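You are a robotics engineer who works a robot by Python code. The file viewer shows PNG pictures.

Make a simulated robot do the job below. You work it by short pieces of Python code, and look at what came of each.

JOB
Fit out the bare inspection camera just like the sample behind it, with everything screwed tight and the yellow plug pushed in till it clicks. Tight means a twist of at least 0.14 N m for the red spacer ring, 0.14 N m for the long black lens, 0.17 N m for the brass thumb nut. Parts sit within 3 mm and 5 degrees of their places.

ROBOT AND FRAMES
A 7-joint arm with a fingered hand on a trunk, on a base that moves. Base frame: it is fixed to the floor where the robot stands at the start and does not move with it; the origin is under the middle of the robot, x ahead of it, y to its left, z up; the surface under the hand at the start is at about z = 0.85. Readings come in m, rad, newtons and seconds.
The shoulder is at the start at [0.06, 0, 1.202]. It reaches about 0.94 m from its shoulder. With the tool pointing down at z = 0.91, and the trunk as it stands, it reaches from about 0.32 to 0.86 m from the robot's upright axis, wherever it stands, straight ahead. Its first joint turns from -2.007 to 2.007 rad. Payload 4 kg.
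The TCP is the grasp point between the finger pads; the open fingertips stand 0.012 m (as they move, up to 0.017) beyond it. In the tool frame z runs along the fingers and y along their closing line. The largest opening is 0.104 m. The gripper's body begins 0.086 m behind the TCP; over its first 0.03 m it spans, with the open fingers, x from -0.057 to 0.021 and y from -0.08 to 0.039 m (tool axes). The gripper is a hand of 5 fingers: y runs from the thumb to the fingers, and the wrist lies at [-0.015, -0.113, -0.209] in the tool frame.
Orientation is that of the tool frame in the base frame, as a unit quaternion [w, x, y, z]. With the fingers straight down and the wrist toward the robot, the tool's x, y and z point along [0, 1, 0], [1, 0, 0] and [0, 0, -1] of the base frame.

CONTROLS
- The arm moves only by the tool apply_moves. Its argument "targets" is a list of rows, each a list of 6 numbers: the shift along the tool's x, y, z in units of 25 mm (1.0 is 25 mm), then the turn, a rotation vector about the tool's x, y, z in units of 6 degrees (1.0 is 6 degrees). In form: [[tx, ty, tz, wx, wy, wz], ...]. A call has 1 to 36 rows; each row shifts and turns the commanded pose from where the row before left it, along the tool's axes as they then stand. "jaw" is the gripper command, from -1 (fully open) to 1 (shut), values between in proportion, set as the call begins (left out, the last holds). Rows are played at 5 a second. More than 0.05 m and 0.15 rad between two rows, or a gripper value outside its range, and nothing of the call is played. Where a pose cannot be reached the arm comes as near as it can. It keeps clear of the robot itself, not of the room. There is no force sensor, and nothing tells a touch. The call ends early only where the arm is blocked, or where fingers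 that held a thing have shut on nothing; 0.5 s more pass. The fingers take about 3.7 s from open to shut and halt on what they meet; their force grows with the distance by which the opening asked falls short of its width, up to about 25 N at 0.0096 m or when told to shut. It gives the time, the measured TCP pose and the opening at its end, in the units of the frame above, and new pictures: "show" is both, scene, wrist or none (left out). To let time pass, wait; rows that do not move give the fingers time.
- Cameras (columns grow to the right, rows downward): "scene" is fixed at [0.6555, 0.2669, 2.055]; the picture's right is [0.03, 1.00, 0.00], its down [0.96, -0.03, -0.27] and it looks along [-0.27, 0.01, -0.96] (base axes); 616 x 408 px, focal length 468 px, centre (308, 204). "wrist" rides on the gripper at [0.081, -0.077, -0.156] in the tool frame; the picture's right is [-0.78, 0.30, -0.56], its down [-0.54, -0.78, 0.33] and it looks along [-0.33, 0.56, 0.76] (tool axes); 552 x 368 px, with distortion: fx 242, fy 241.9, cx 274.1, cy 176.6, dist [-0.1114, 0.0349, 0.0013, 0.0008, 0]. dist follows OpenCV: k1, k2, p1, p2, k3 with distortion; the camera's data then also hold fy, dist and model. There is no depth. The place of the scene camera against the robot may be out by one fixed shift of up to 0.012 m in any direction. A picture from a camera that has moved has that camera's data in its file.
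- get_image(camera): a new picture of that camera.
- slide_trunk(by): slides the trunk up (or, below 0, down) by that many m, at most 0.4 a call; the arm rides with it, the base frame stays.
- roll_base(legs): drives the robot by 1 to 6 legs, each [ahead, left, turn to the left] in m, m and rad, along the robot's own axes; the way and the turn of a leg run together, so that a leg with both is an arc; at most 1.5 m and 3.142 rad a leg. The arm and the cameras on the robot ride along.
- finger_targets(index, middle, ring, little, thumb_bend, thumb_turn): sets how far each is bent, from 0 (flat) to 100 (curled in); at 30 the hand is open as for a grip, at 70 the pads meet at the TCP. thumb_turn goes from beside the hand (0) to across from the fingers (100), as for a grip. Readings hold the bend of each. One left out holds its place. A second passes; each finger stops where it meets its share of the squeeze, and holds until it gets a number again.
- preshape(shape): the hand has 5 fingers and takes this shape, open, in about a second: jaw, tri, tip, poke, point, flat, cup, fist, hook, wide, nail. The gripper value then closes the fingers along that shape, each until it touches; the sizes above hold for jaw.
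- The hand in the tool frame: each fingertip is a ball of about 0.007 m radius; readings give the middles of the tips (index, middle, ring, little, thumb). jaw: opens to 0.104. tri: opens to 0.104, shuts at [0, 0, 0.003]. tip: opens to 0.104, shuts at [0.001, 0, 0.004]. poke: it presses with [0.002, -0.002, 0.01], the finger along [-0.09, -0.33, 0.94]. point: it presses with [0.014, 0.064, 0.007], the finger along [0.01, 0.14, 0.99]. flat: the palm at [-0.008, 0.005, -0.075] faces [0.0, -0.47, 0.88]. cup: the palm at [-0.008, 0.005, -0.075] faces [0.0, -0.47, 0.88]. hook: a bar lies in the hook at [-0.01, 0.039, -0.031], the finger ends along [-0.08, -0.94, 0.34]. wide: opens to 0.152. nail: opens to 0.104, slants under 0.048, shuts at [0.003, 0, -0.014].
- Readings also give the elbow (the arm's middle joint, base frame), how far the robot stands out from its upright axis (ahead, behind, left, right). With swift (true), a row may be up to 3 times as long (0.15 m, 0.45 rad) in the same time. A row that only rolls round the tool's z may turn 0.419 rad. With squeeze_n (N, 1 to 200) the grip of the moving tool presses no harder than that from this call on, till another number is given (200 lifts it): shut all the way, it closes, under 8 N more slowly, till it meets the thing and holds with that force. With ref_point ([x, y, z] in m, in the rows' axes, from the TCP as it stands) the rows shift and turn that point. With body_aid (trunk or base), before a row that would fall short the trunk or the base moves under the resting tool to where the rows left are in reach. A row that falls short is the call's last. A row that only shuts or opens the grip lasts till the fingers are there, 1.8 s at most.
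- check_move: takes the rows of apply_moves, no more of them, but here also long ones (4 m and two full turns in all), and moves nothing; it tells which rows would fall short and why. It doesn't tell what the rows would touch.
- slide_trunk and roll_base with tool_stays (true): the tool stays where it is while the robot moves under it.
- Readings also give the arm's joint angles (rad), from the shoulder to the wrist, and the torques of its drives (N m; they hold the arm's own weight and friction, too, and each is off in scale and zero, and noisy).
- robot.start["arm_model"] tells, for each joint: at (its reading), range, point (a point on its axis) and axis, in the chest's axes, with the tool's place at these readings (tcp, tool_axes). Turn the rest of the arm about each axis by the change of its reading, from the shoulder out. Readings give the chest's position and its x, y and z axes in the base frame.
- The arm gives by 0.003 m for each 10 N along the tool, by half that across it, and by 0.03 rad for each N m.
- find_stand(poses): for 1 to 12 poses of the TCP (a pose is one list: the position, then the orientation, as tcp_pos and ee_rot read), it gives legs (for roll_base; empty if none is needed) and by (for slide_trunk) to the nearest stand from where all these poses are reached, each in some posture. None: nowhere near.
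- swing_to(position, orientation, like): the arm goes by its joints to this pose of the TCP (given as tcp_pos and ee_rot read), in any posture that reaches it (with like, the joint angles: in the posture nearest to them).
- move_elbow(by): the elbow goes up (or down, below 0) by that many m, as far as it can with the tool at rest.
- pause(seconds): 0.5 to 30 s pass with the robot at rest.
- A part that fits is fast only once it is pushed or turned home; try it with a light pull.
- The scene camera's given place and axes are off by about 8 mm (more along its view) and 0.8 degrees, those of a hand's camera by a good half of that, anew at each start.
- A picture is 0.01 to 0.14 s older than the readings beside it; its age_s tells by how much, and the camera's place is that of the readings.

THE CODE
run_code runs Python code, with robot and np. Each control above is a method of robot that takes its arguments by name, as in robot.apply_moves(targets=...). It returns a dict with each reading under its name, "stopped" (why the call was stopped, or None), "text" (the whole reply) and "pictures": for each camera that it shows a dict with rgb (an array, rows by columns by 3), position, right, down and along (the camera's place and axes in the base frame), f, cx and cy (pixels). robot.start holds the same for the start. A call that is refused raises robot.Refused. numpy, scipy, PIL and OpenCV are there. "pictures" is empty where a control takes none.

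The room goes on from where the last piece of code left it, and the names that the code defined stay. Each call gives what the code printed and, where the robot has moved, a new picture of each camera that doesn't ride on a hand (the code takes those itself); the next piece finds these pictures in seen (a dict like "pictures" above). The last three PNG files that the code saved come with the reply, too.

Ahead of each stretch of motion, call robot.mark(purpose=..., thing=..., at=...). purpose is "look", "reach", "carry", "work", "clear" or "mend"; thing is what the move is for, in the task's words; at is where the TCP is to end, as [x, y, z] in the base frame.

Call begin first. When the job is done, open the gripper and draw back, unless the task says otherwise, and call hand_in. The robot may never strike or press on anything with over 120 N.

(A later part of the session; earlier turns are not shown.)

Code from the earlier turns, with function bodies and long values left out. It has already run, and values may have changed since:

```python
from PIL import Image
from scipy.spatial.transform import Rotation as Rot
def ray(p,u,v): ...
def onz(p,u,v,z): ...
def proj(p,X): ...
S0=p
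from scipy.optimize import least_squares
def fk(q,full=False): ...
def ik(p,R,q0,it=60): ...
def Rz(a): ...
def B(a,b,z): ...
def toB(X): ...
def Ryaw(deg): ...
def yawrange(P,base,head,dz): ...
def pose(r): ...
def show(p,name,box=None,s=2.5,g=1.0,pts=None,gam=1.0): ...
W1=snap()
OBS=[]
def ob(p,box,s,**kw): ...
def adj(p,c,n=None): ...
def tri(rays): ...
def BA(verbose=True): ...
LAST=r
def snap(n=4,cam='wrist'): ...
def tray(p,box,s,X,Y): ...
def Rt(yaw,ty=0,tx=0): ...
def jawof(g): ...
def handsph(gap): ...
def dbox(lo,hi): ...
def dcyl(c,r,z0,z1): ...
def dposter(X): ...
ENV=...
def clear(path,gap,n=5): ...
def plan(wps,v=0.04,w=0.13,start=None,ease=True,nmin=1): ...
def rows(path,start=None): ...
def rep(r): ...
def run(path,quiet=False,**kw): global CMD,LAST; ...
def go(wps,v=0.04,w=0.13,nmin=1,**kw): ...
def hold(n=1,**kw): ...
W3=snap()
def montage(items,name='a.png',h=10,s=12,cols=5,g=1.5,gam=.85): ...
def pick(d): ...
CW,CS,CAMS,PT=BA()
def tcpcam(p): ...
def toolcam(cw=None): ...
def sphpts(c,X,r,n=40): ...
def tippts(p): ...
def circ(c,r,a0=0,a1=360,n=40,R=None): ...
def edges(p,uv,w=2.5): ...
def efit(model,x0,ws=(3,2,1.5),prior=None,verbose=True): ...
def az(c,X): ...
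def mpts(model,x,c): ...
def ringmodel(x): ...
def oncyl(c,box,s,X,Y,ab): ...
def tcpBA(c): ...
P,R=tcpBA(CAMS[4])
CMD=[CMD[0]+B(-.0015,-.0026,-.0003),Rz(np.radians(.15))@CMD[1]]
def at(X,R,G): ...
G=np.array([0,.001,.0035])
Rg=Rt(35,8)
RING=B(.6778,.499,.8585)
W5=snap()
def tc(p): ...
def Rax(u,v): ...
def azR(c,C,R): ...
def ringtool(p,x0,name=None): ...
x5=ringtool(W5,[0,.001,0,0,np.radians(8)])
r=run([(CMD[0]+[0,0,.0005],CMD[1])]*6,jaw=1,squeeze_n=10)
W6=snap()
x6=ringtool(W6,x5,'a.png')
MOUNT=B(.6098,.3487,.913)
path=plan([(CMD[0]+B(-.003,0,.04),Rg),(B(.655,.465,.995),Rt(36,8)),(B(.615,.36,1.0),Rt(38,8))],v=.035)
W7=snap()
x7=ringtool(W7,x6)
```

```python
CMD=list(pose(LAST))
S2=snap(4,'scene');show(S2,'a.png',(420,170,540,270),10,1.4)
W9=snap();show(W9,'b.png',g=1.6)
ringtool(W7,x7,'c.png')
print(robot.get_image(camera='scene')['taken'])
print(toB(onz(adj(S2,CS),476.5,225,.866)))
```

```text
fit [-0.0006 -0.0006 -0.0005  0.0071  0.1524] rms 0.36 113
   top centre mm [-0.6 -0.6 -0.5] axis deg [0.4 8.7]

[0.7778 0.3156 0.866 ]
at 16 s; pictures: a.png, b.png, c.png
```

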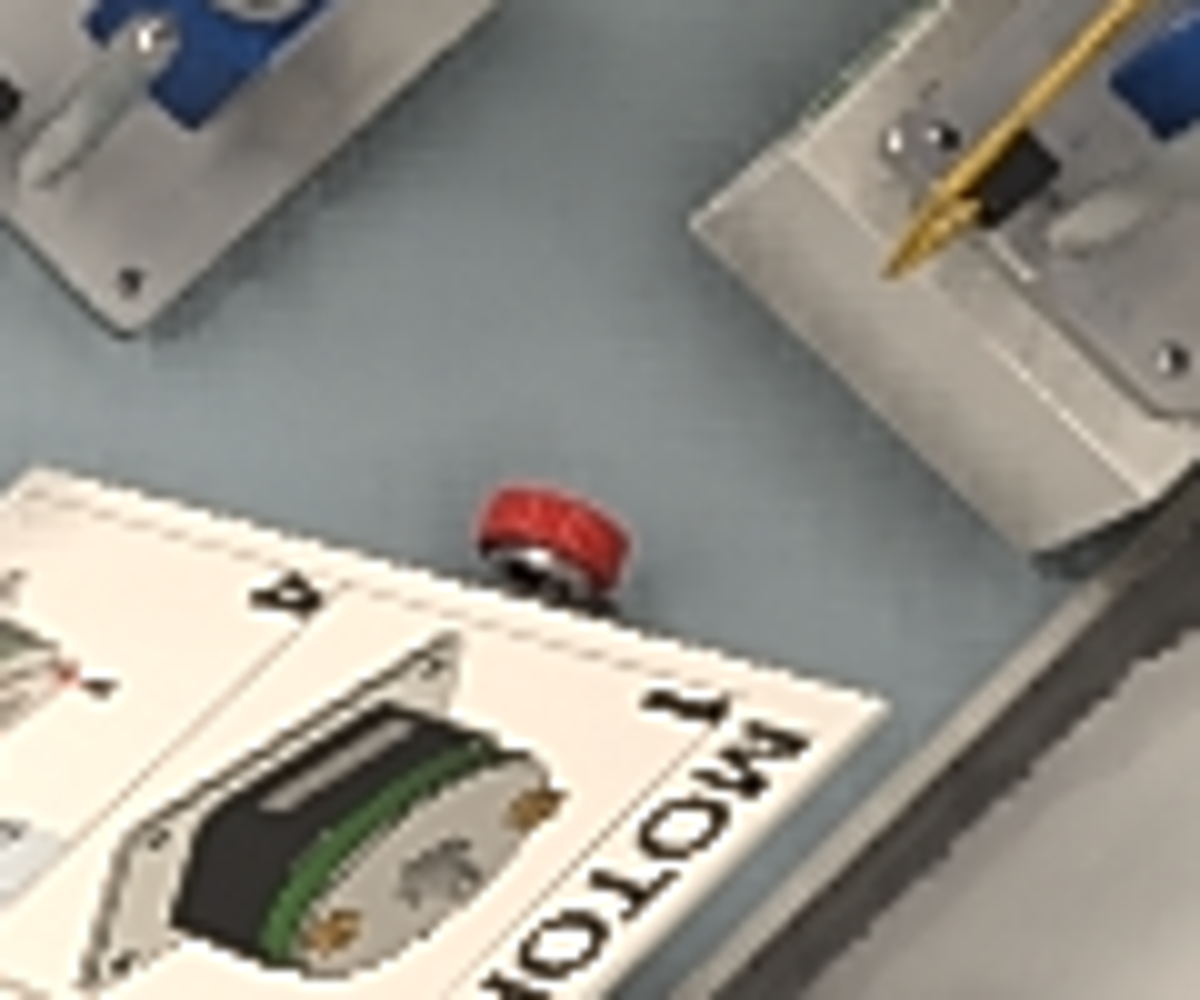

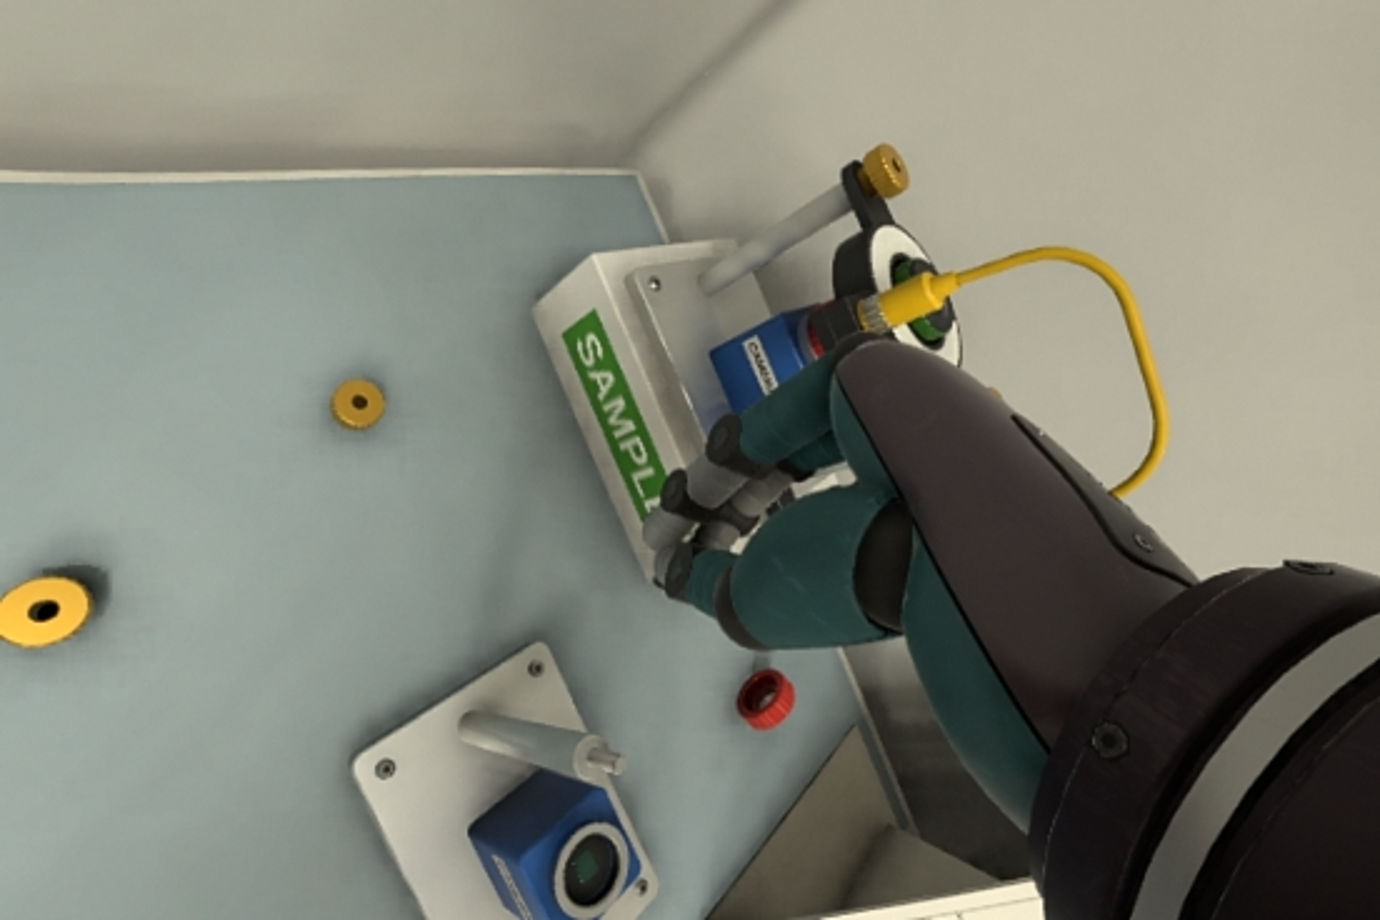

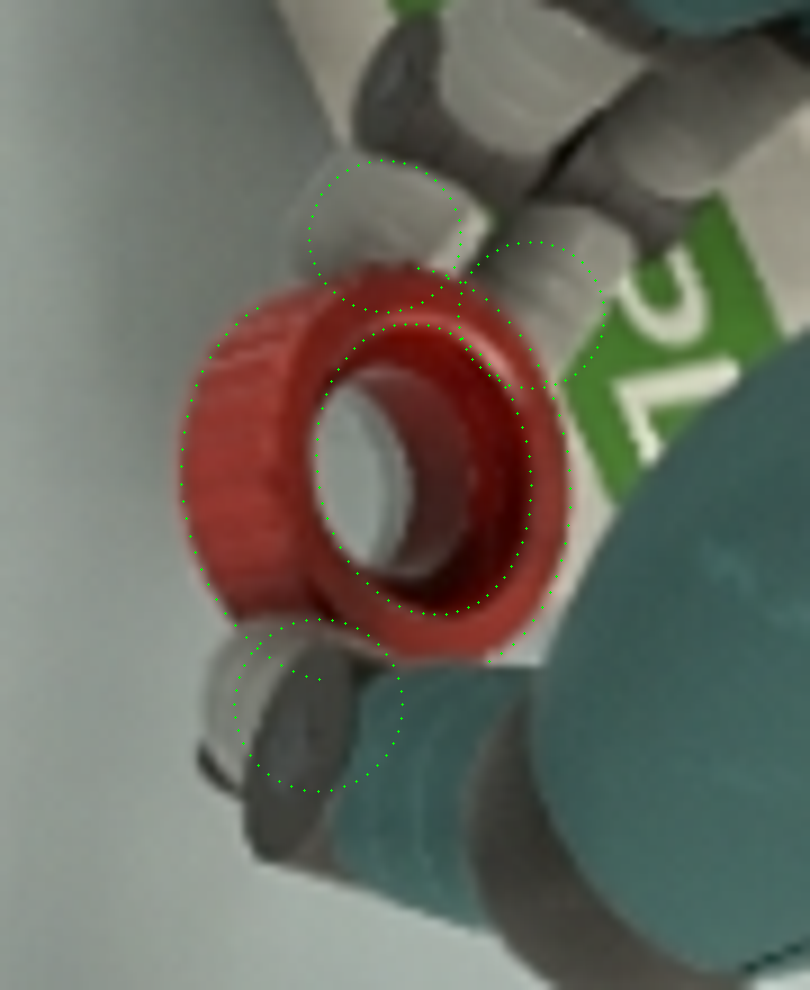

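```python
ob(W1,(150,0),8,cab1=(965,725),cab2=(815,810));ob(S0,(480,120),10,cab1=(290,773),cab2=(335,738))
ob(W1,(80,90),6,pBL=(1115,632));ob(S0,(420,170),10,pBL=(38,465),pTL=(890,703));ob(W1,(0,0),2.5,pTL=(921,253));ob(W3,(0,0),2.5,pBL=(724,738))
montage([(W9,n) for n in 'hFL hBL hBR nut1 nut2 tipL postL shFL snutL tabBL'.split()]+[(W5,n) for n in 'hBL nut2 shFL tabBL'.split()])
show(W9,'b.png',(285,258,330,303),16,1.8)
show(W9,'c.png',(180,280,280,368),12,1.7)
```

```text
at 16 s; pictures: a.png, b.png, c.png
```

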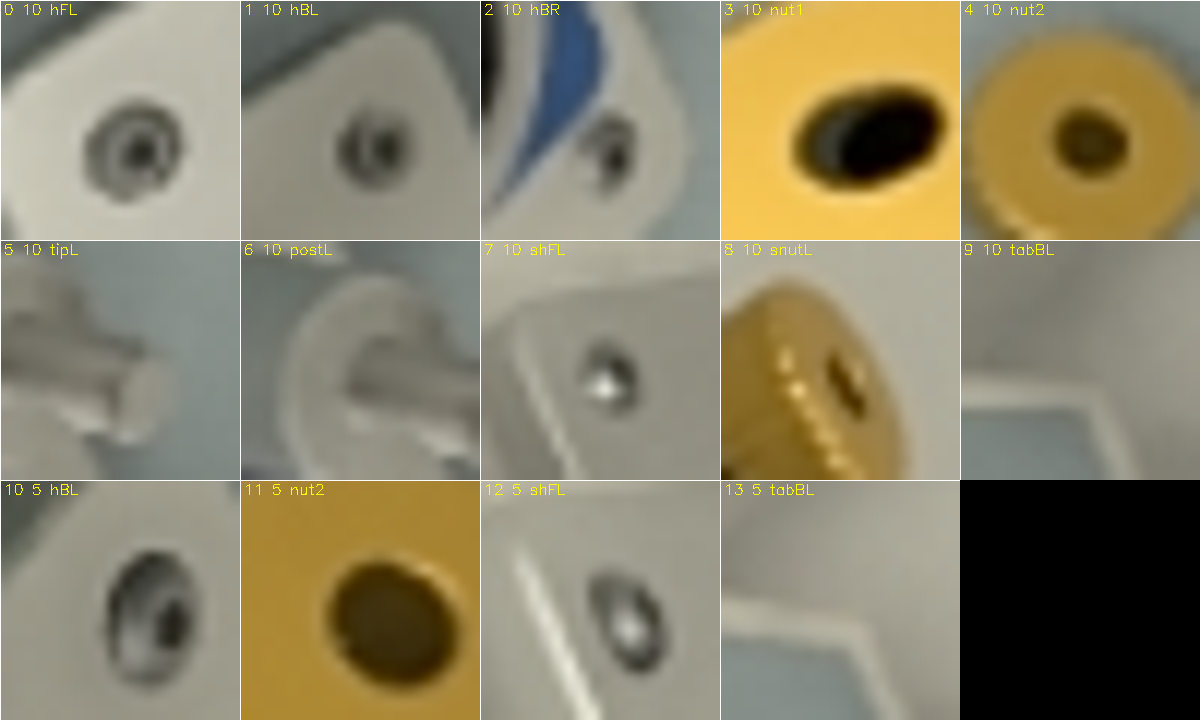

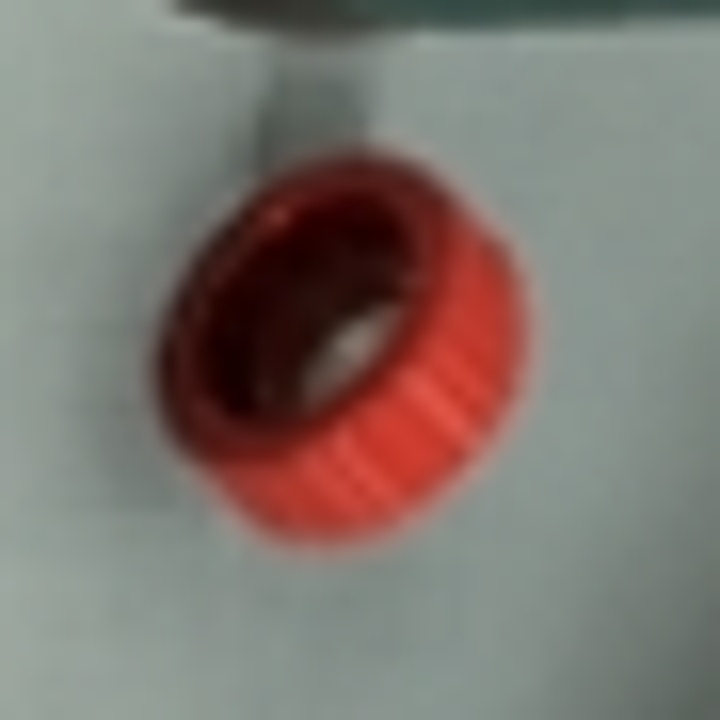

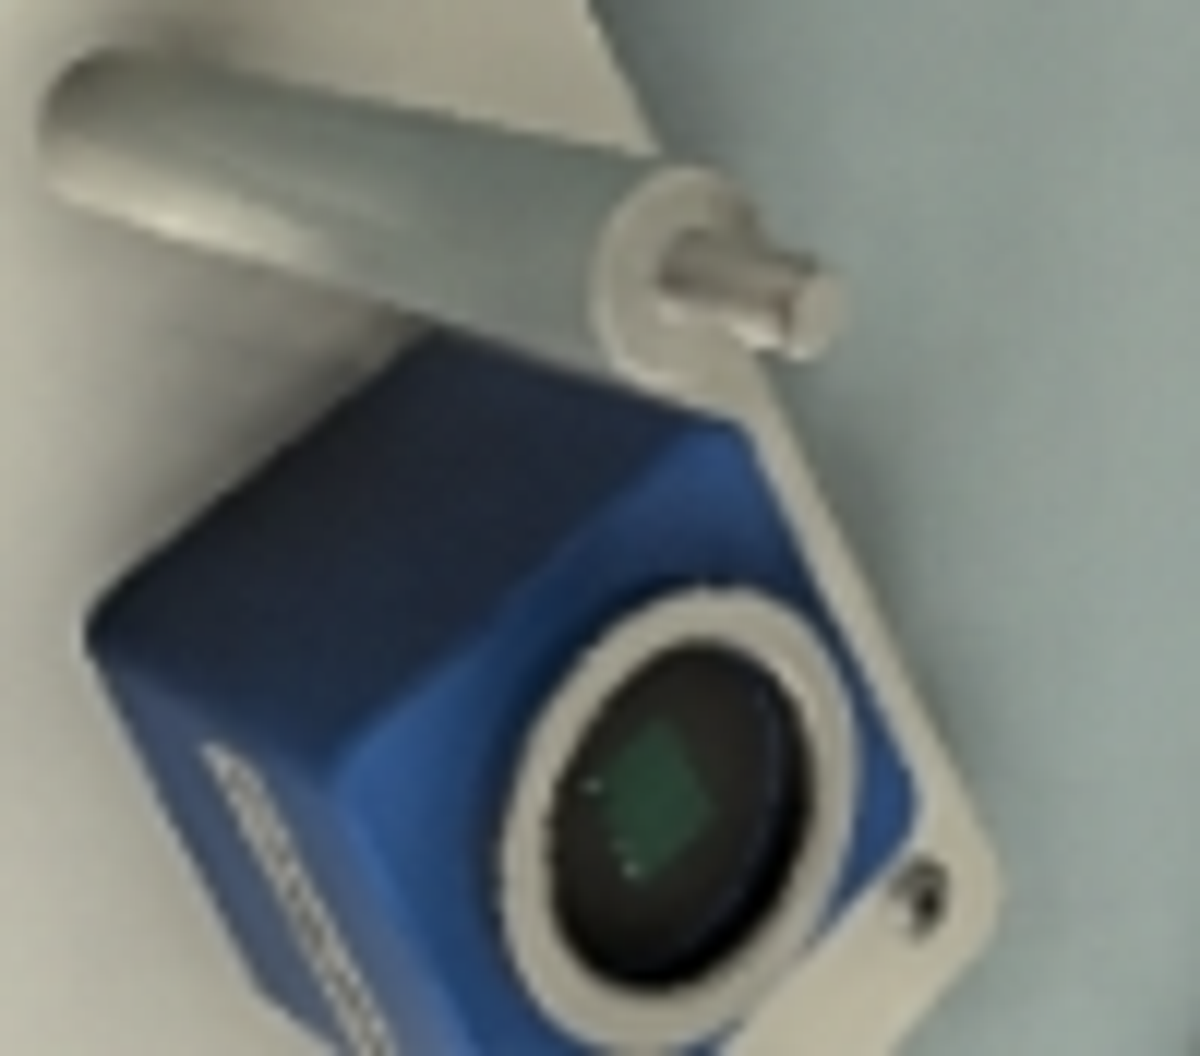

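```python
pick({0:(136,151),1:(379,149),2:(609,154),3:(868,137),4:(1091,143),5:(144,398),6:(365,382),7:(610,379),8:(848,385),9:(1103,385),10:(155,620),11:(393,624),12:(629,621),13:(871,622)})
ob(W9,(180,280),12,mount=(683,815))
CW,CS,CAMS,PT=BA(False);print(CW,CS)
for n in 'cab1 cab2 pBL pTL mount tipL tipR postL postR nut1 nut2'.split(): print(n,toB(PT[n]))
cS=adj(S2,CS);c9=CAMS[W9['id']]
def Rrim(yaw):
    s=B(np.sin(yaw),-np.cos(yaw),0);up=np.array([0,0,1.]);return np.array([up,np.cross(s,up),s]).T
def rimmodel(x):
    R=Rrim(x[3]);C=B(*x[:3]);T=C-R[:,2]*.0061;Bo=C+R[:,2]*.0061;a=azR(c9,C,R);a2=azR(cS,C,R)
    return [(c9,circ(T,.0178,a+100,a+260,20,R)),(c9,circ(T,.0127,R=R)),(c9,circ(Bo,.0178,a-80,a+80,20,R)),(cS,circ(T,.0178,a2-80,a2+80,12,R))]
xr=efit(rimmodel,[.776,.317,.866,.5]);print(np.degrees(xr[3]))
a=show(W9,None,(285,258,330,303),14,1.8,pts=mpts(rimmodel,xr,c9));b=show(S2,None,(455,200,500,245),14,1.4,pts=mpts(rimmodel,xr,cS))
Image.fromarray(np.hstack([a,b])).save('a.png')
print('wedge foot',toB(onz(c9,858/2.5,722/2.5,.848)),toB(onz(c9,705/2.5,915/2.5,.848)))
P,R=tcpBA(c9);print(toB(P-CMD[0])*1000,np.degrees(toB(Rot.from_matrix(R@CMD[1].T).as_rotvec())))
```

```text
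[-0.0013 -0.0007 -0.0014 -0.0067 -0.0051  0.0059] [-0.0029  0.0046  0.0039 -0.0053  0.0217 -0.0063]
cab1 [0.7794 0.3784 0.9897]
cab2 [0.7709 0.3986 0.9485]
pBL [0.6693 0.2312 0.8522]
pTL [0.8221 0.2312 1.1103]
mount [0.6105 0.348  0.913 ]
tipL [0.6103 0.4056 0.9728]
tipR [0.6106 0.2898 0.9721]
postL [0.6103 0.4061 0.9569]
postR [0.6106 0.29   0.9581]
nut1 [0.4995 0.5207 0.8612]
nut2 [0.6204 0.5606 0.8619]
fit [0.7734 0.3147 0.8634 0.4166] rms 0.28 80
23.871691732313955
wedge foot [0.8659 0.2297 0.848 ] [0.6803 0.2331 0.848 ]
[-0.6057 -1.0152  0.0648] [ 0.0462  0.0845 -0.031 ]
at 16 s; pictures: a.png
```

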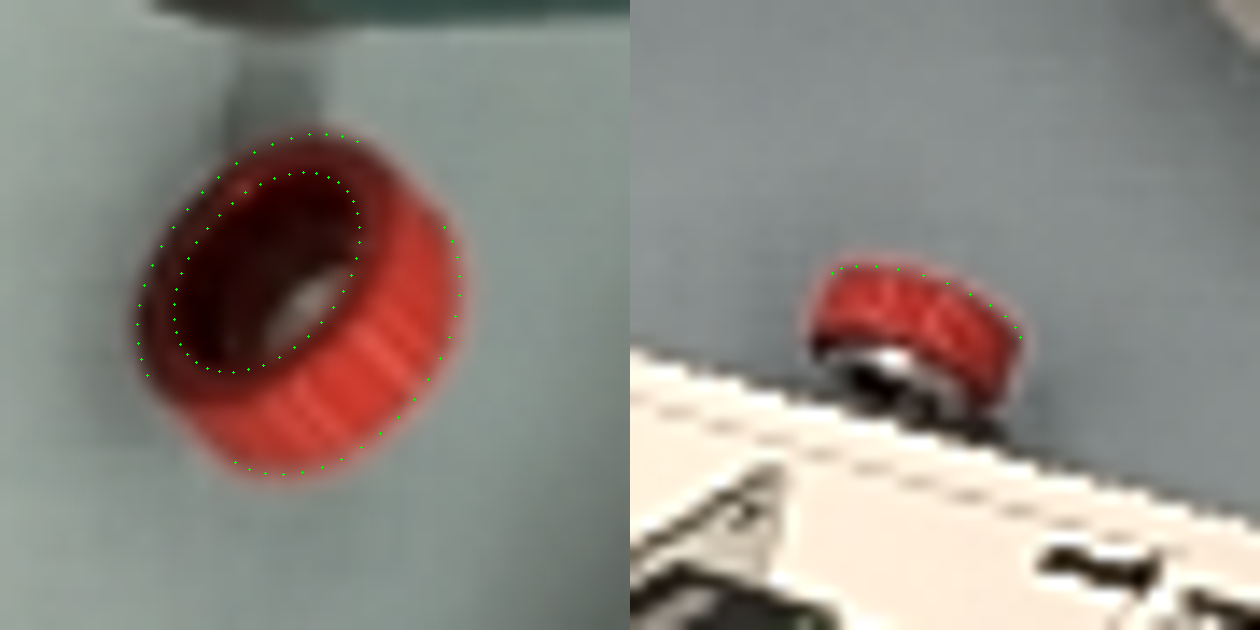

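```python
import inspect
ZFIX={'nut1':.865,'nut2':.865}
def BA(verbose=True):
    names=[n for n in dict.fromkeys(o[0] for o in OBS) if sum(o[0]==n for o in OBS)>1]
    obs=[o for o in OBS if o[0] in names]
    pics={o[1]['id']:o[1] for o in obs};ids=[i for i in pics if i!='S']
    X0=np.array([tri([ray(p,u,v) for m,p,u,v in obs if m==n]) for n in names])
    grp={i:([names.index(o[0]) for o in obs if o[1]['id']==i],np.array([o[2:] for o in obs if o[1]['id']==i])) for i in pics}
    def un(x): return x[:6],x[6:12],x[12:12+6*len(ids)].reshape(-1,6),x[12+6*len(ids):].reshape(-1,3)
    def cams(x):
        cw,cs,N,X=un(x);return {i:(adj(pics[i],cs) if i=='S' else adj(pics[i],cw,N[ids.index(i)])) for i in pics}
    def f(x):
        cw,cs,N,X=un(x);C=cams(x)
        res=[((proj(C[i],X[grp[i][0]])-grp[i][1])/0.3).ravel() for i in pics]
        return np.concatenate(res+[cw/np.r_[[.003]*3,[.006]*3],cs/np.r_[[.008]*3,[.01]*3],(N/np.r_[[.0008]*3,[.0015]*3]).ravel(),[(X[names.index(n),2]-z)/.0007 for n,z in ZFIX.items()]])
    s=least_squares(f,np.r_[CW,CS,np.zeros(6*len(ids)),X0.ravel()],x_scale=0.001,loss='soft_l1',f_scale=2)
    cw,cs,N,X=un(s.x);C=cams(s.x);sd=un(np.sqrt(np.diag(np.linalg.inv(s.jac.T@s.jac))))
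    print('cw',cw,sd[0],'\ncs',cs)
    for k,n in enumerate(names):
        if verbose is True or (verbose and n in verbose.split()): print(n,toB(X[k]),sd[3][k],[round(float(np.linalg.norm(proj(C[p['id']],X[k])[0]-[u,v])),1) for m,p,u,v in obs if m==n])
    return cw,cs,C,dict(zip(names,X))
CW,CS,CAMS,PT=BA('mount tipL tipR postL postR nut1 nut2 red pTL boxFR')
cS=adj(S2,CS);c9=CAMS[W9['id']];xr=efit(rimmodel,xr+[0,0,.003,0]);ringtool(W7,x7+[0,0,-.003,0,0],'a.png')
def dcap(P,r):
    P=np.array(P)
    def f(X):
        d=[]
        for a,b in zip(P[:-1],P[1:]):
            t=np.clip((X-a)@(b-a)/((b-a)@(b-a)),0,1);d.append(np.linalg.norm(X-a-t[:,None]*(b-a),axis=1))
        return np.min(d,0)-r
    return f
def dposter(X):
    o=np.array([.669,0,.855]);u=np.array([.153,0,.259]);L=np.linalg.norm(u);u/=L;n=np.array([-u[2],0,u[0]])
    return dbox([0,-.19,-.16],[L,.232,0])(np.c_[(X-o)@u,X[:,1],(X-o)@n])
ENV.update(table=dbox([.405,-1,0],[.88,.69,.85]),box=dbox([.738,.413,.8],[.865,.6,.921]),samp=dbox([.76,.434,.9],[.84,.58,1.053]),poster=dposter,
 scable=dcap([(.77,.43,.935),(.771,.398,.951),(.775,.378,.993),(.765,.41,1.1),(.752,.47,1.13),(.747,.5,1.115),(.747,.505,1.07)],.004),
 postL=dcyl([.6104,.406],.0067,.85,.961),postR=dcyl([.6104,.29],.0067,.85,.961),studL=dcyl([.6104,.406],.003,.85,.976),studR=dcyl([.6104,.29],.003,.85,.976),body=dbox([.59,.328,.85],[.631,.368,.911]),plate=dbox([.56,.273,.85],[.66,.424,.859]))
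def mind(P,R,gap):
    S=handsph(gap);X=toB(P+S[:,:3]@R.T);d={n:(f(X)-S[:,3]).min() for n,f in ENV.items() if n!='table'};n=min(d,key=d.get);return round(d[n],3),n
for t in(10,15,20,25,30): print(t,mind(B(.773,.315,.87),Rt(24,t),.06))
for t in (-20,-30):
  res=[]
  for a in np.arange(.68,.8,.01):
    for b in np.arange(.3,.46,.01):
        for y in range(-90,60,15):
            res.append((mind(B(a,b,.87),Rt(y,t),.055),round(a,2),round(b,2),y))
  print(t,sorted(res,key=lambda z:-z[0][0])[:8])
```

```text
cw [ 0.0002 -0.0012 -0.0038 -0.007  -0.0056  0.0061] [0.0016 0.0017 0.0013 0.0028 0.0026 0.0029] 
cs [-0.0034  0.004   0.0025 -0.0046  0.0219 -0.0062]
mount [0.6097 0.348  0.916 ] [0.0018 0.0018 0.0013] [0.1, 0.3, 0.1]
tipL [0.6095 0.4056 0.9758] [0.0019 0.0017 0.0012] [0.6, 0.2, 0.2, 0.2]
tipR [0.6098 0.2898 0.9751] [0.0018 0.0018 0.0014] [0.2, 0.6, 0.4]
nut1 [0.4988 0.5205 0.8648] [0.0017 0.0016 0.0007] [0.2, 0.3, 0.2, 0.2]
postL [0.6095 0.4061 0.9599] [0.0018 0.0017 0.0012] [0.1, 0.5, 0.2, 0.1]
postR [0.6098 0.29   0.9611] [0.0018 0.0018 0.0013] [0.3, 0.2, 0.0]
nut2 [0.6195 0.5605 0.865 ] [0.0019 0.0018 0.0006] [0.2, 0.2, 0.1, 0.2, 0.0, 0.2]
red [0.6772 0.4984 0.8663] [0.002  0.0019 0.0013] [0.2, 0.3, 0.1]
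boxFR [0.7373 0.4147 0.8514] [0.0021 0.0021 0.0015] [0.2, 0.4, 0.2]
pTL [0.8212 0.2312 1.113 ] [0.0025 0.0024 0.0016] [0.4, 0.4]
fit [0.7725 0.3147 0.8663 0.416 ] rms 0.31 81
fit [-0.0012 -0.0008 -0.0033  0.0052  0.1521] rms 0.36 113
   top centre mm [-1.2 -0.8 -3.3] axis deg [0.3 8.7]
10 (np.float64(0.032), 'poster')
15 (np.float64(0.028), 'studL')
20 (np.float64(0.016), 'studL')
25 (np.float64(0.008), 'studL')
30 (np.float64(0.004), 'postL')
-20 [((np.float64(0.036), 'studR'), np.float64(0.77), np.float64(0.36), -15), ((np.float64(0.035), 'scable'), np.float64(0.78), np.float64(0.36), -15), ((np.float64(0.033), 'poster'), np.float64(0.76), np.float64(0.36), 0), ((np.float64(0.033), 'scable'), np.float64(0.77), np.float64(0.35), -30), ((np.float64(0.033), 'poster'), np.float64(0.77), np.float64(0.35), -15), ((np.float64(0.033), 'poster'), np.float64(0.78), np.float64(0.35), -15), ((np.float64(0.032), 'studR'), np.float64(0.75), np.float64(0.34), -45), ((np.float64(0.032), 'poster'), np.float64(0.77), np.float64(0.36), 0)]
-30 [((np.float64(0.029), 'poster'), np.float64(0.79), np.float64(0.36), -15), ((np.float64(0.028), 'scable'), np.float64(0.78), np.float64(0.35), -45), ((np.float64(0.026), 'box'), np.float64(0.76), np.float64(0.37), 0), ((np.float64(0.025), 'studR'), np.float64(0.79), np.float64(0.36), -30), ((np.float64(0.025), 'box'), np.float64(0.79), np.float64(0.37), -15), ((np.float64(0.024), 'studR'), np.float64(0.78), np.float64(0.36), -15), ((np.float64(0.024), 'studR'), np.float64(0.78), np.float64(0.37), -15), ((np.float64(0.023), 'studR'), np.float64(0.75), np.float64(0.37), 0)]
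at 16 s; pictures: a.png
```

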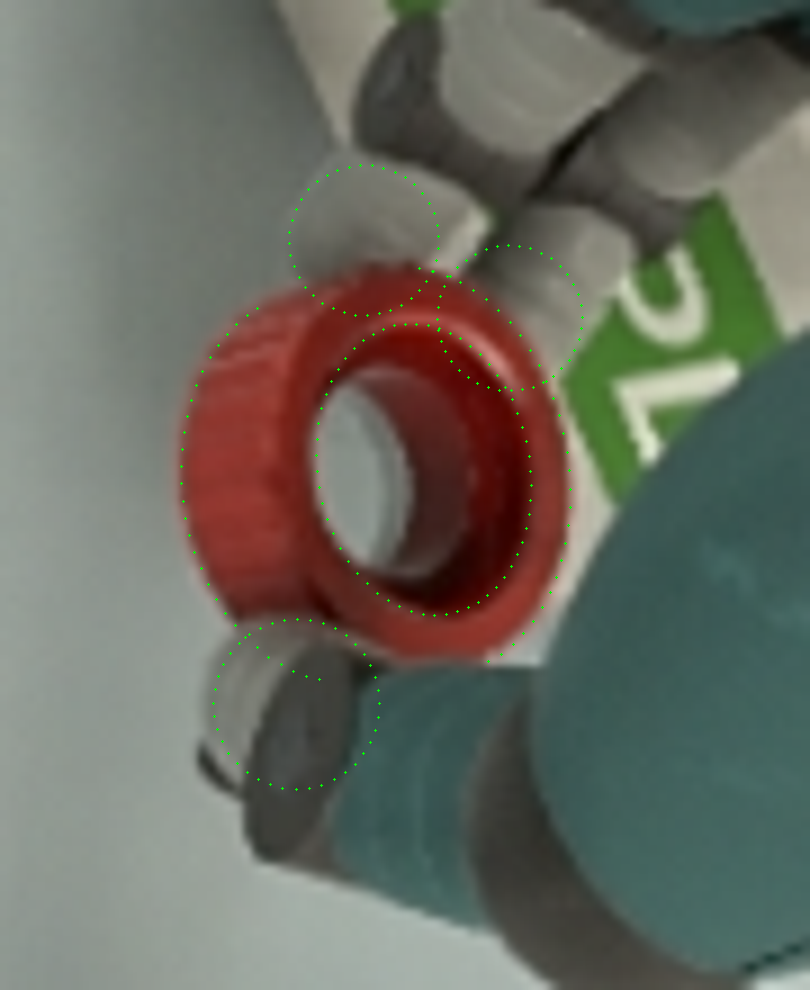

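```python
RIM=B(.7725,.3147,.8675)
robot.mark(purpose='mend',thing='red spacer ring',at=RIM.tolist())
Rm=Rt(24,16)
path=plan([(B(.675,.36,1.012),Rt(28,12)),(B(.758,.314,.935),Rm)],v=.035);clear(path,.06,4);clear(path[-1:],.11,3)
ck=robot.check_move(targets=rows(path+plan([(RIM,Rm),(B(.755,.355,.87),Rt(0,-28))],start=path[-1])));print(ck['text'])
```

```text
clear scable (0.0084, 6, [0.013, 0.039, -0.048])
  clear studL (0.0189, 0, [0.0, -0.037, 0.004])
  clear postL (0.0321, 0, [0.0, -0.037, 0.004])
  clear ssock (0.0469, 0, [-0.011, 0.048, -0.029])
  clear scable (0.0077, 0, [0.013, 0.032, -0.066])
  clear poster (0.0476, 0, [-0.04, -0.004, -0.041])
  clear box (0.0537, 0, [0.011, 0.07, -0.007])
every row is in reach
fingertips at the last pose, as now bent (base frame): [[0.351, 0.765, 0.871], [0.362, 0.754, 0.862], [0.382, 0.712, 0.912], [0.389, 0.702, 0.912], [0.35, 0.754, 0.867]]
at 16 s; pictures: scene
```

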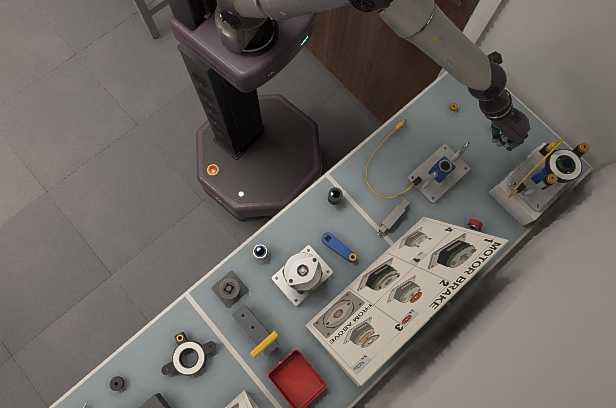

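```python
path=plan([(B(.668,.35,1.012),Rt(28,12)),(B(.745,.302,.935),Rm)],v=.035);clear(path,.06,3);clear(path[-1:],.11,3)
run(path,jaw=jawof(.06))
if not LAST['stopped']:
    LAST=robot.preshape(shape='tip');print(LAST['fingertips'])
    path=plan([(B(.765,.312,.905),Rm)],v=.008);clear(path,.08,2)
    run(path,jaw=jawof(.056));W10=snap();show(W10,'a.png',g=1.6);show(W10,'b.png',(210,150,330,295),8,1.7,pts=tippts(W10),gam=.8)
```

```text
clear studL (0.0177, 0, [0.0, -0.037, 0.004])
  clear scable (0.0224, 6, [0.013, 0.043, -0.039])
  clear postL (0.0314, 0, [0.0, -0.037, 0.004])
  clear scable (0.0208, 0, [0.013, 0.039, -0.057])
  clear poster (0.0356, 0, [-0.04, -0.004, -0.041])
  clear postR (0.0644, 0, [0.0, -0.058, -0.02])
t 18.6 stop None tcpB [0.7454 0.2995 0.9344] err mm [ 0.4 -2.5 -0.6] rot deg [-0.13  0.08 -0.11] gap 0.059
   tips [[0.0093, 0.0362, 0.0032], [-0.0087, 0.0368, 0.0038], [-0.0008, -0.0383, 0.0035]] q [-0.117, 1.047, -0.002, 1.262, -0.709, 0.188, 0.403] tau [-0.2, -19.4, 0.18, -7.55, -0.09, -0.71, 0.03] cz 1.2007
[[-0.0001, 0.0583, 0.0023], [-0.009, -0.0045, -0.0419], [-0.0247, -0.0073, -0.0551], [-0.036, -0.0075, -0.0616], [-0.0006, -0.0588, 0.0014]]
  clear scable (0.0151, 3, [0.013, 0.025, -0.075])
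  clear poster (0.0367, 0, [-0.04, -0.004, -0.041])
t 21.3 stop None tcpB [0.7654 0.3107 0.9066] err mm [ 0.4 -1.3  1.6] rot deg [-0.13  0.08 -0.11] gap 0.0552
   tips [[-0.0003, 0.035, 0.0036], [-0.0084, -0.0037, -0.0471], [0.0004, -0.0362, 0.0029]] q [-0.12, 1.155, 0.012, 1.134, -0.702, 0.213, 0.391] tau [-0.96, -20.35, 0.42, -7.36, -0.08, -0.72, 0.1] cz 1.2007
at 21 s; pictures: scene, a.png, b.png
```

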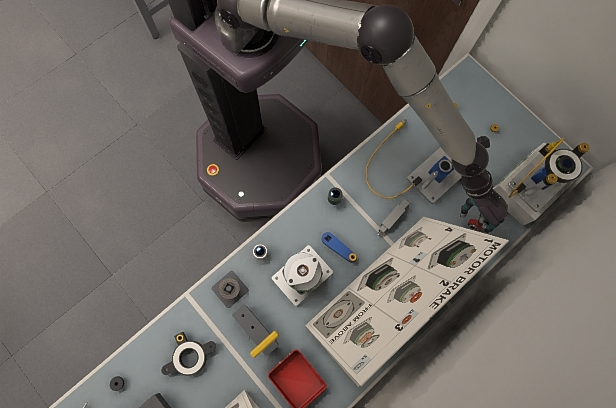

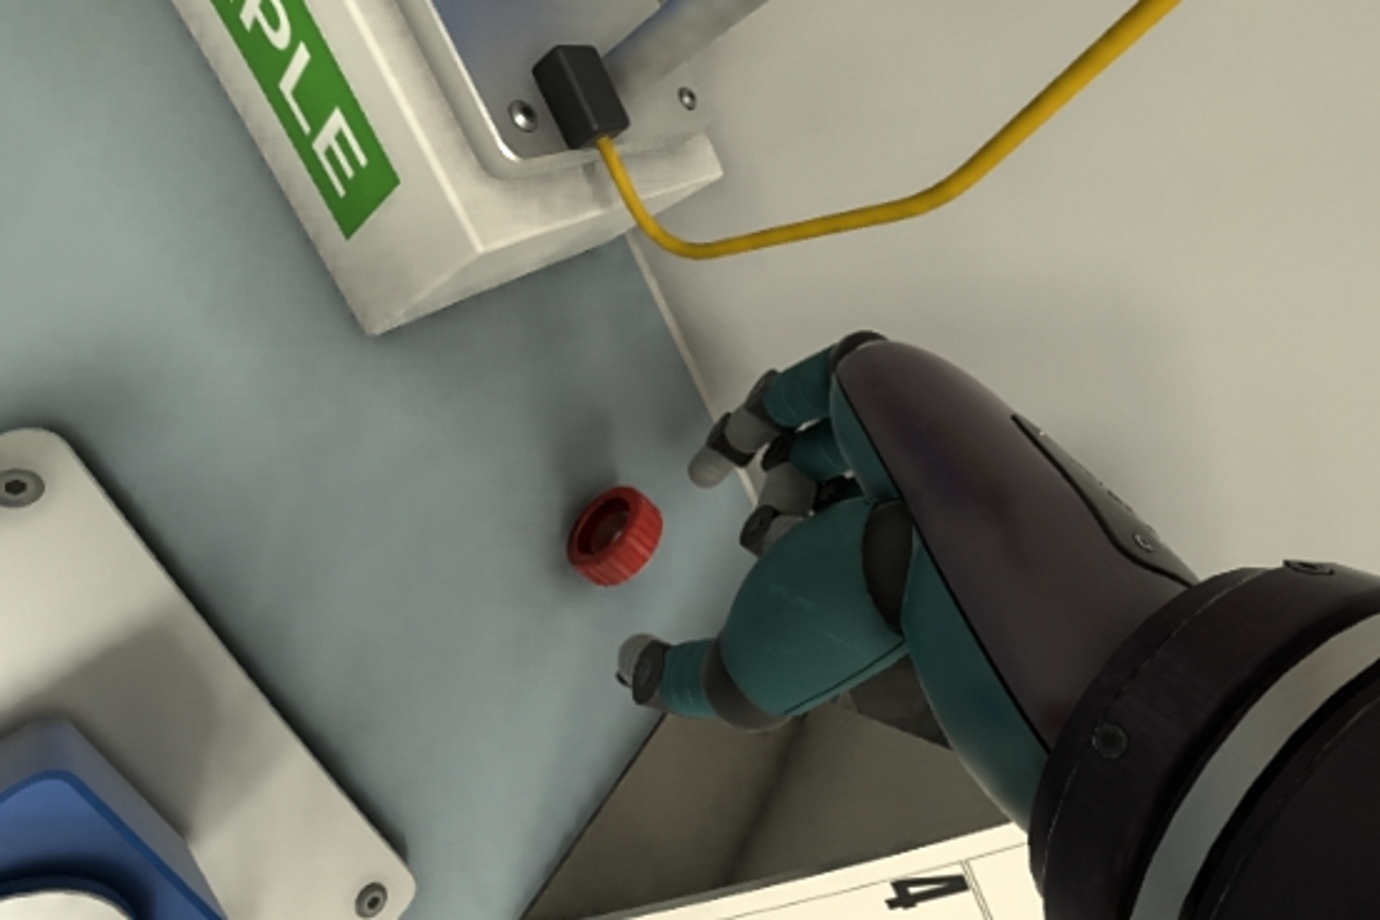

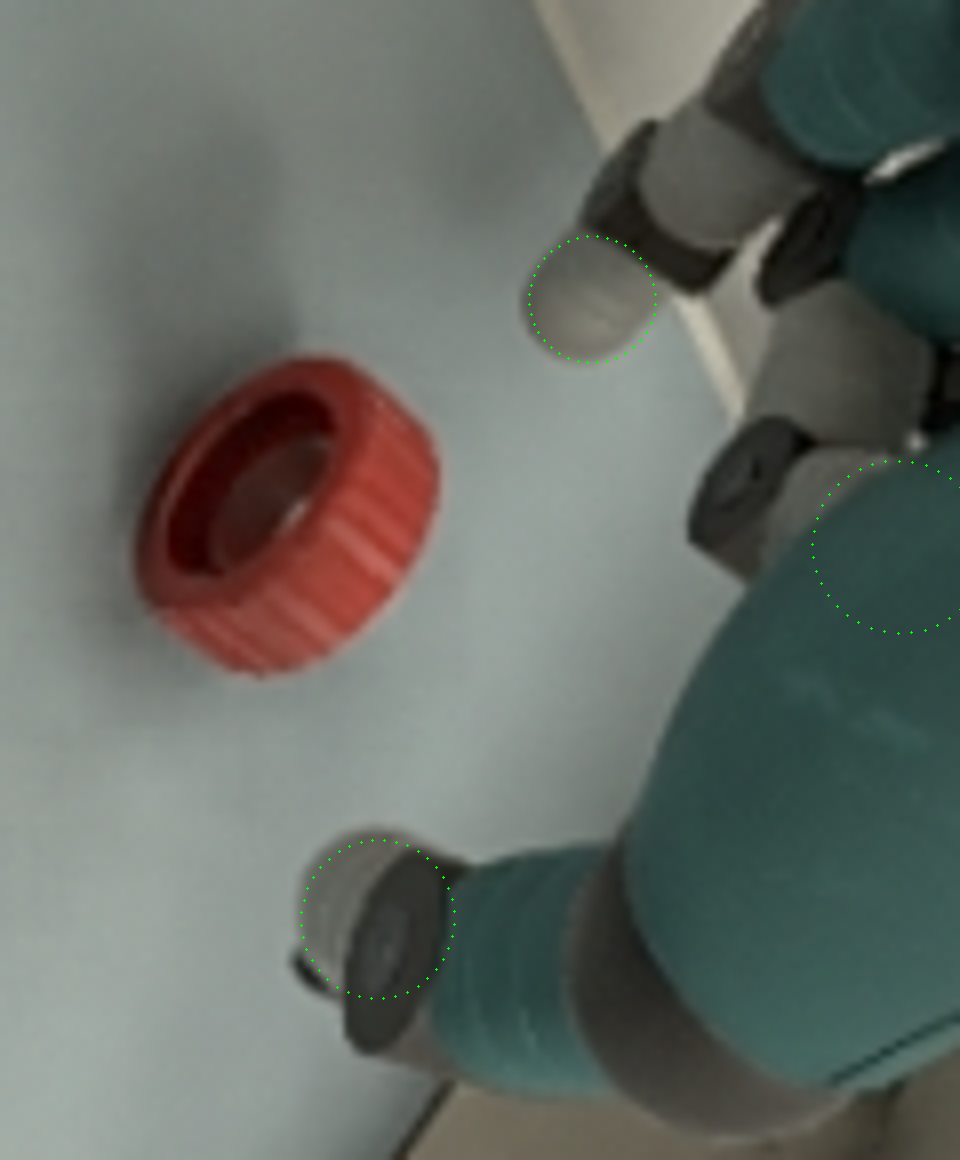

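```python
ob(W10,(0,0),2.5,hBL=(16.5,488),hBR=(372,900.5),shFR=(523,115.5),shBR=(688,98.5),boxFR=(373,337))
CW,CS,CAMS,PT=BA('mount hBL hBR shFR shBR boxFR')
c9=CAMS[W9['id']];c10=CAMS[W10['id']]
def rimm(cs):
    def m(x):
        R=Rrim(x[3]);C=B(*x[:3]);T=C-R[:,2]*x[4]/2;Bo=C+R[:,2]*x[4]/2;out=[]
        for c in cs:
            a=azR(c,C,R);out+=[(c,circ(T,.0178,a+100,a+260,20,R)),(c,circ(T,.0127,R=R)),(c,circ(Bo,.0178,a-80,a+80,20,R))]
        return out
    return m
m=rimm([c9,c10]);xr=efit(m,np.r_[xr[:4],.0122]);print(np.degrees(xr[3]))
show(W10,'a.png',(215,185,275,245),14,1.8,pts=mpts(m,xr,c10))
P,R=tcpBA(c10);print(toB(P-CMD[0])*1000,np.degrees(toB(Rot.from_matrix(R@CMD[1].T).as_rotvec())))
for n,(X,Y,x) in dict(mDIP=(745,478,-.003),mPIP=(812,235,-.003),iDIP=(618,170,.008),iPIP=(735,40,.012)).items():
    o,d=ray(toolcam(),X/8+209.5,Y/8+149.5);print(n,o+d*(x-o[0])/d[0])
```

```text
cw [ 0.     -0.0012 -0.0041 -0.0068 -0.0054  0.0059] [0.0014 0.0017 0.0013 0.0024 0.0024 0.0027] 
cs [-0.0035  0.002   0.0025 -0.0061  0.0221 -0.0065]
hBL [0.6481 0.4126 0.8599] [0.0016 0.0017 0.0011] [0.2, 0.2, 0.2, 0.1, 0.1, 0.0]
hBR [0.6486 0.2852 0.8608] [0.0017 0.0017 0.0013] [0.3, 0.5, 0.1, 0.0]
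mount [0.6095 0.3481 0.9163] [0.0016 0.0016 0.0012] [0.1, 0.3, 0.1]
shFR [0.76   0.4403 0.9292] [0.0019 0.0021 0.0014] [0.1, 0.4, 0.1]
shBR [0.8375 0.4402 0.9295] [0.0021 0.0022 0.0013] [0.2, 0.2, 0.1]
boxFR [0.738  0.4141 0.8513] [0.0019 0.002  0.0018] [0.6, 0.1, 0.5, 0.3]
fit [0.7724 0.3147 0.8662 0.3838 0.0127] rms 0.34 146
21.98785744176359
[-1.0898 -1.6016  0.6154] [-0.1682  0.0464  0.0535]
mDIP [-0.003   0.0043 -0.0305]
mPIP [-0.003   0.0319 -0.0308]
iDIP [ 0.008   0.0426 -0.0082]
iPIP [ 0.012   0.046  -0.0314]
at 21 s; pictures: a.png
```

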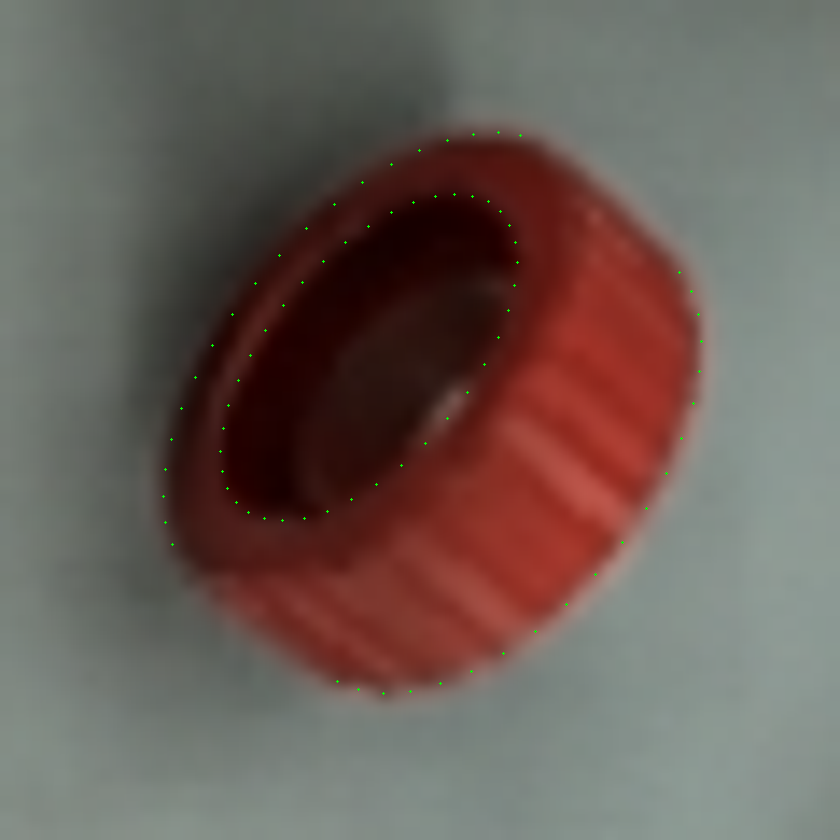

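```python
CMD=[CMD[0]+B(-.0005,-.0016,.0006),Rot.from_rotvec(B(np.radians(-.14),np.radians(.06),0)).as_matrix()@CMD[1]]
Gt=np.array([0,-.0007,.0035]);Rm=Rt(22,16);RIM=B(.7724,.3147,.8660)
path=plan([at(RIM+[0,0,.018],Rm,Gt),at(RIM,Rm,Gt)],v=.012);clear(path,.056,3)
run(path);W11=snap()
def ringtool2(p,x0,R0,name=None,pr=None):
    c=tc(p)
    def m(x):
        R=R0@Rax(*x[3:5]);C=x[:3]-R[:,2]*.0063;a=azR(c,C,R)
        return [(c,circ(C,.0178,a+100,a+260,30,R)),(c,circ(C,.0127,R=R,n=60)),(c,circ(C+R[:,2]*.0126,.0178,a-70,a+70,30,R))]
    x=efit(m,x0,prior=pr,verbose=False)
    if name: show(p,name,(230,170,320,280),9,1.8,pts=np.vstack([mpts(m,x,c),tippts(p)]),gam=.8)
    print('   ring centre mm',(x[:3]*1000).round(1),'axis deg',np.degrees(x[3:]).round(1))
    return x
R0=Rm.T@Rrim(np.radians(22))
x11=ringtool2(W11,np.r_[Gt,0,0],R0,'a.png')
```

```text
clear table (0.0051, 4, [0.009, 0.035, 0.005])
  clear scable (0.0168, 0, [0.013, 0.025, -0.075])
  clear studL (0.0259, 4, [0.081, -0.08, -0.162])
t 22.7 stop None tcpB [0.775  0.316  0.8674] err mm [ 2.3  0.2 -2. ] rot deg [-0.01 -0.01  0.  ] gap 0.0551
   tips [[-0.0003, 0.035, 0.0036], [-0.0084, -0.0037, -0.0471], [0.0004, -0.0362, 0.0029]] q [-0.161, 1.262, -0.044, 1.038, -0.681, 0.208, 0.45] tau [-0.93, -21.1, -0.13, -7.7, -0.07, -0.69, 0.08] cz 1.2007
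   ring centre mm [-0.4 -1.8  0.4] axis deg [-0.2  0.8]
at 23 s; pictures: scene, a.png
```

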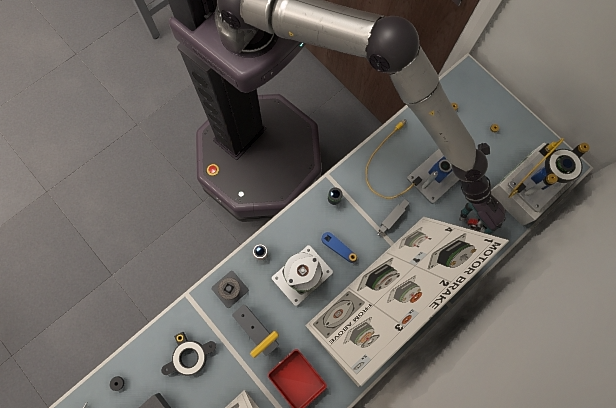

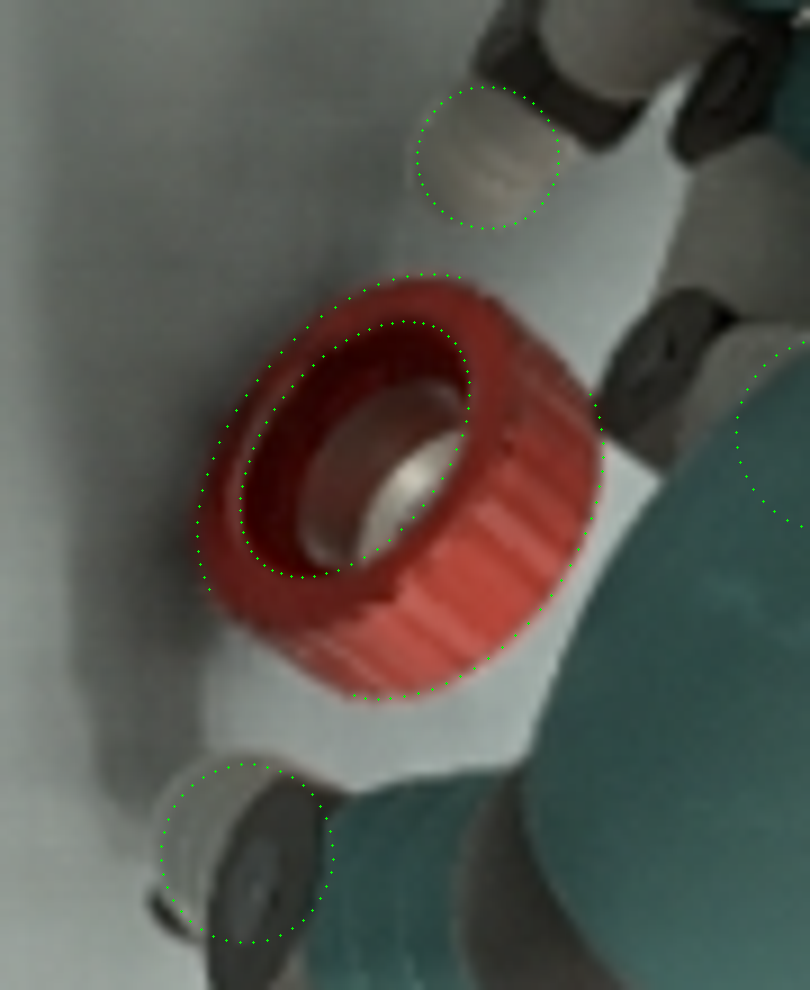

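```python
r=run([(CMD[0]+CMD[1]@[-.0005,0,-.0012],CMD[1])]*5,jaw=1,squeeze_n=3)
W12=snap();x12=ringtool2(W12,x11,R0,'a.png');print(r['bend'])
for i in range(3): ringtool2(snap(2),x12,R0)
```

```text
t 24.2 stop None tcpB [0.7736 0.3161 0.869 ] err mm [ 0.8  0.3 -1.7] rot deg [-0.01 -0.01  0.  ] gap 0.0307
   tips [[-0.0001, 0.0211, 0.0048], [-0.0091, -0.004, -0.0502], [-0.0003, -0.0251, 0.0026]] q [-0.159, 1.258, -0.042, 1.04, -0.681, 0.208, 0.449] tau [-0.64, -21.64, -0.05, -7.06, -0.1, -0.66, 0.03] cz 1.2006
   ring centre mm [-0.5 -1.5  3.2] axis deg [0.4 0.5]
[59.0, 95.0, 97.0, 98.0, 57.0, 100.0]
   ring centre mm [-0.5 -1.5  3.3] axis deg [0.3 0.4]
   ring centre mm [-0.5 -1.5  3.3] axis deg [0.3 0.6]
   ring centre mm [-0.4 -1.6  3.2] axis deg [0.3 0.5]
at 24 s; pictures: scene, a.png
```

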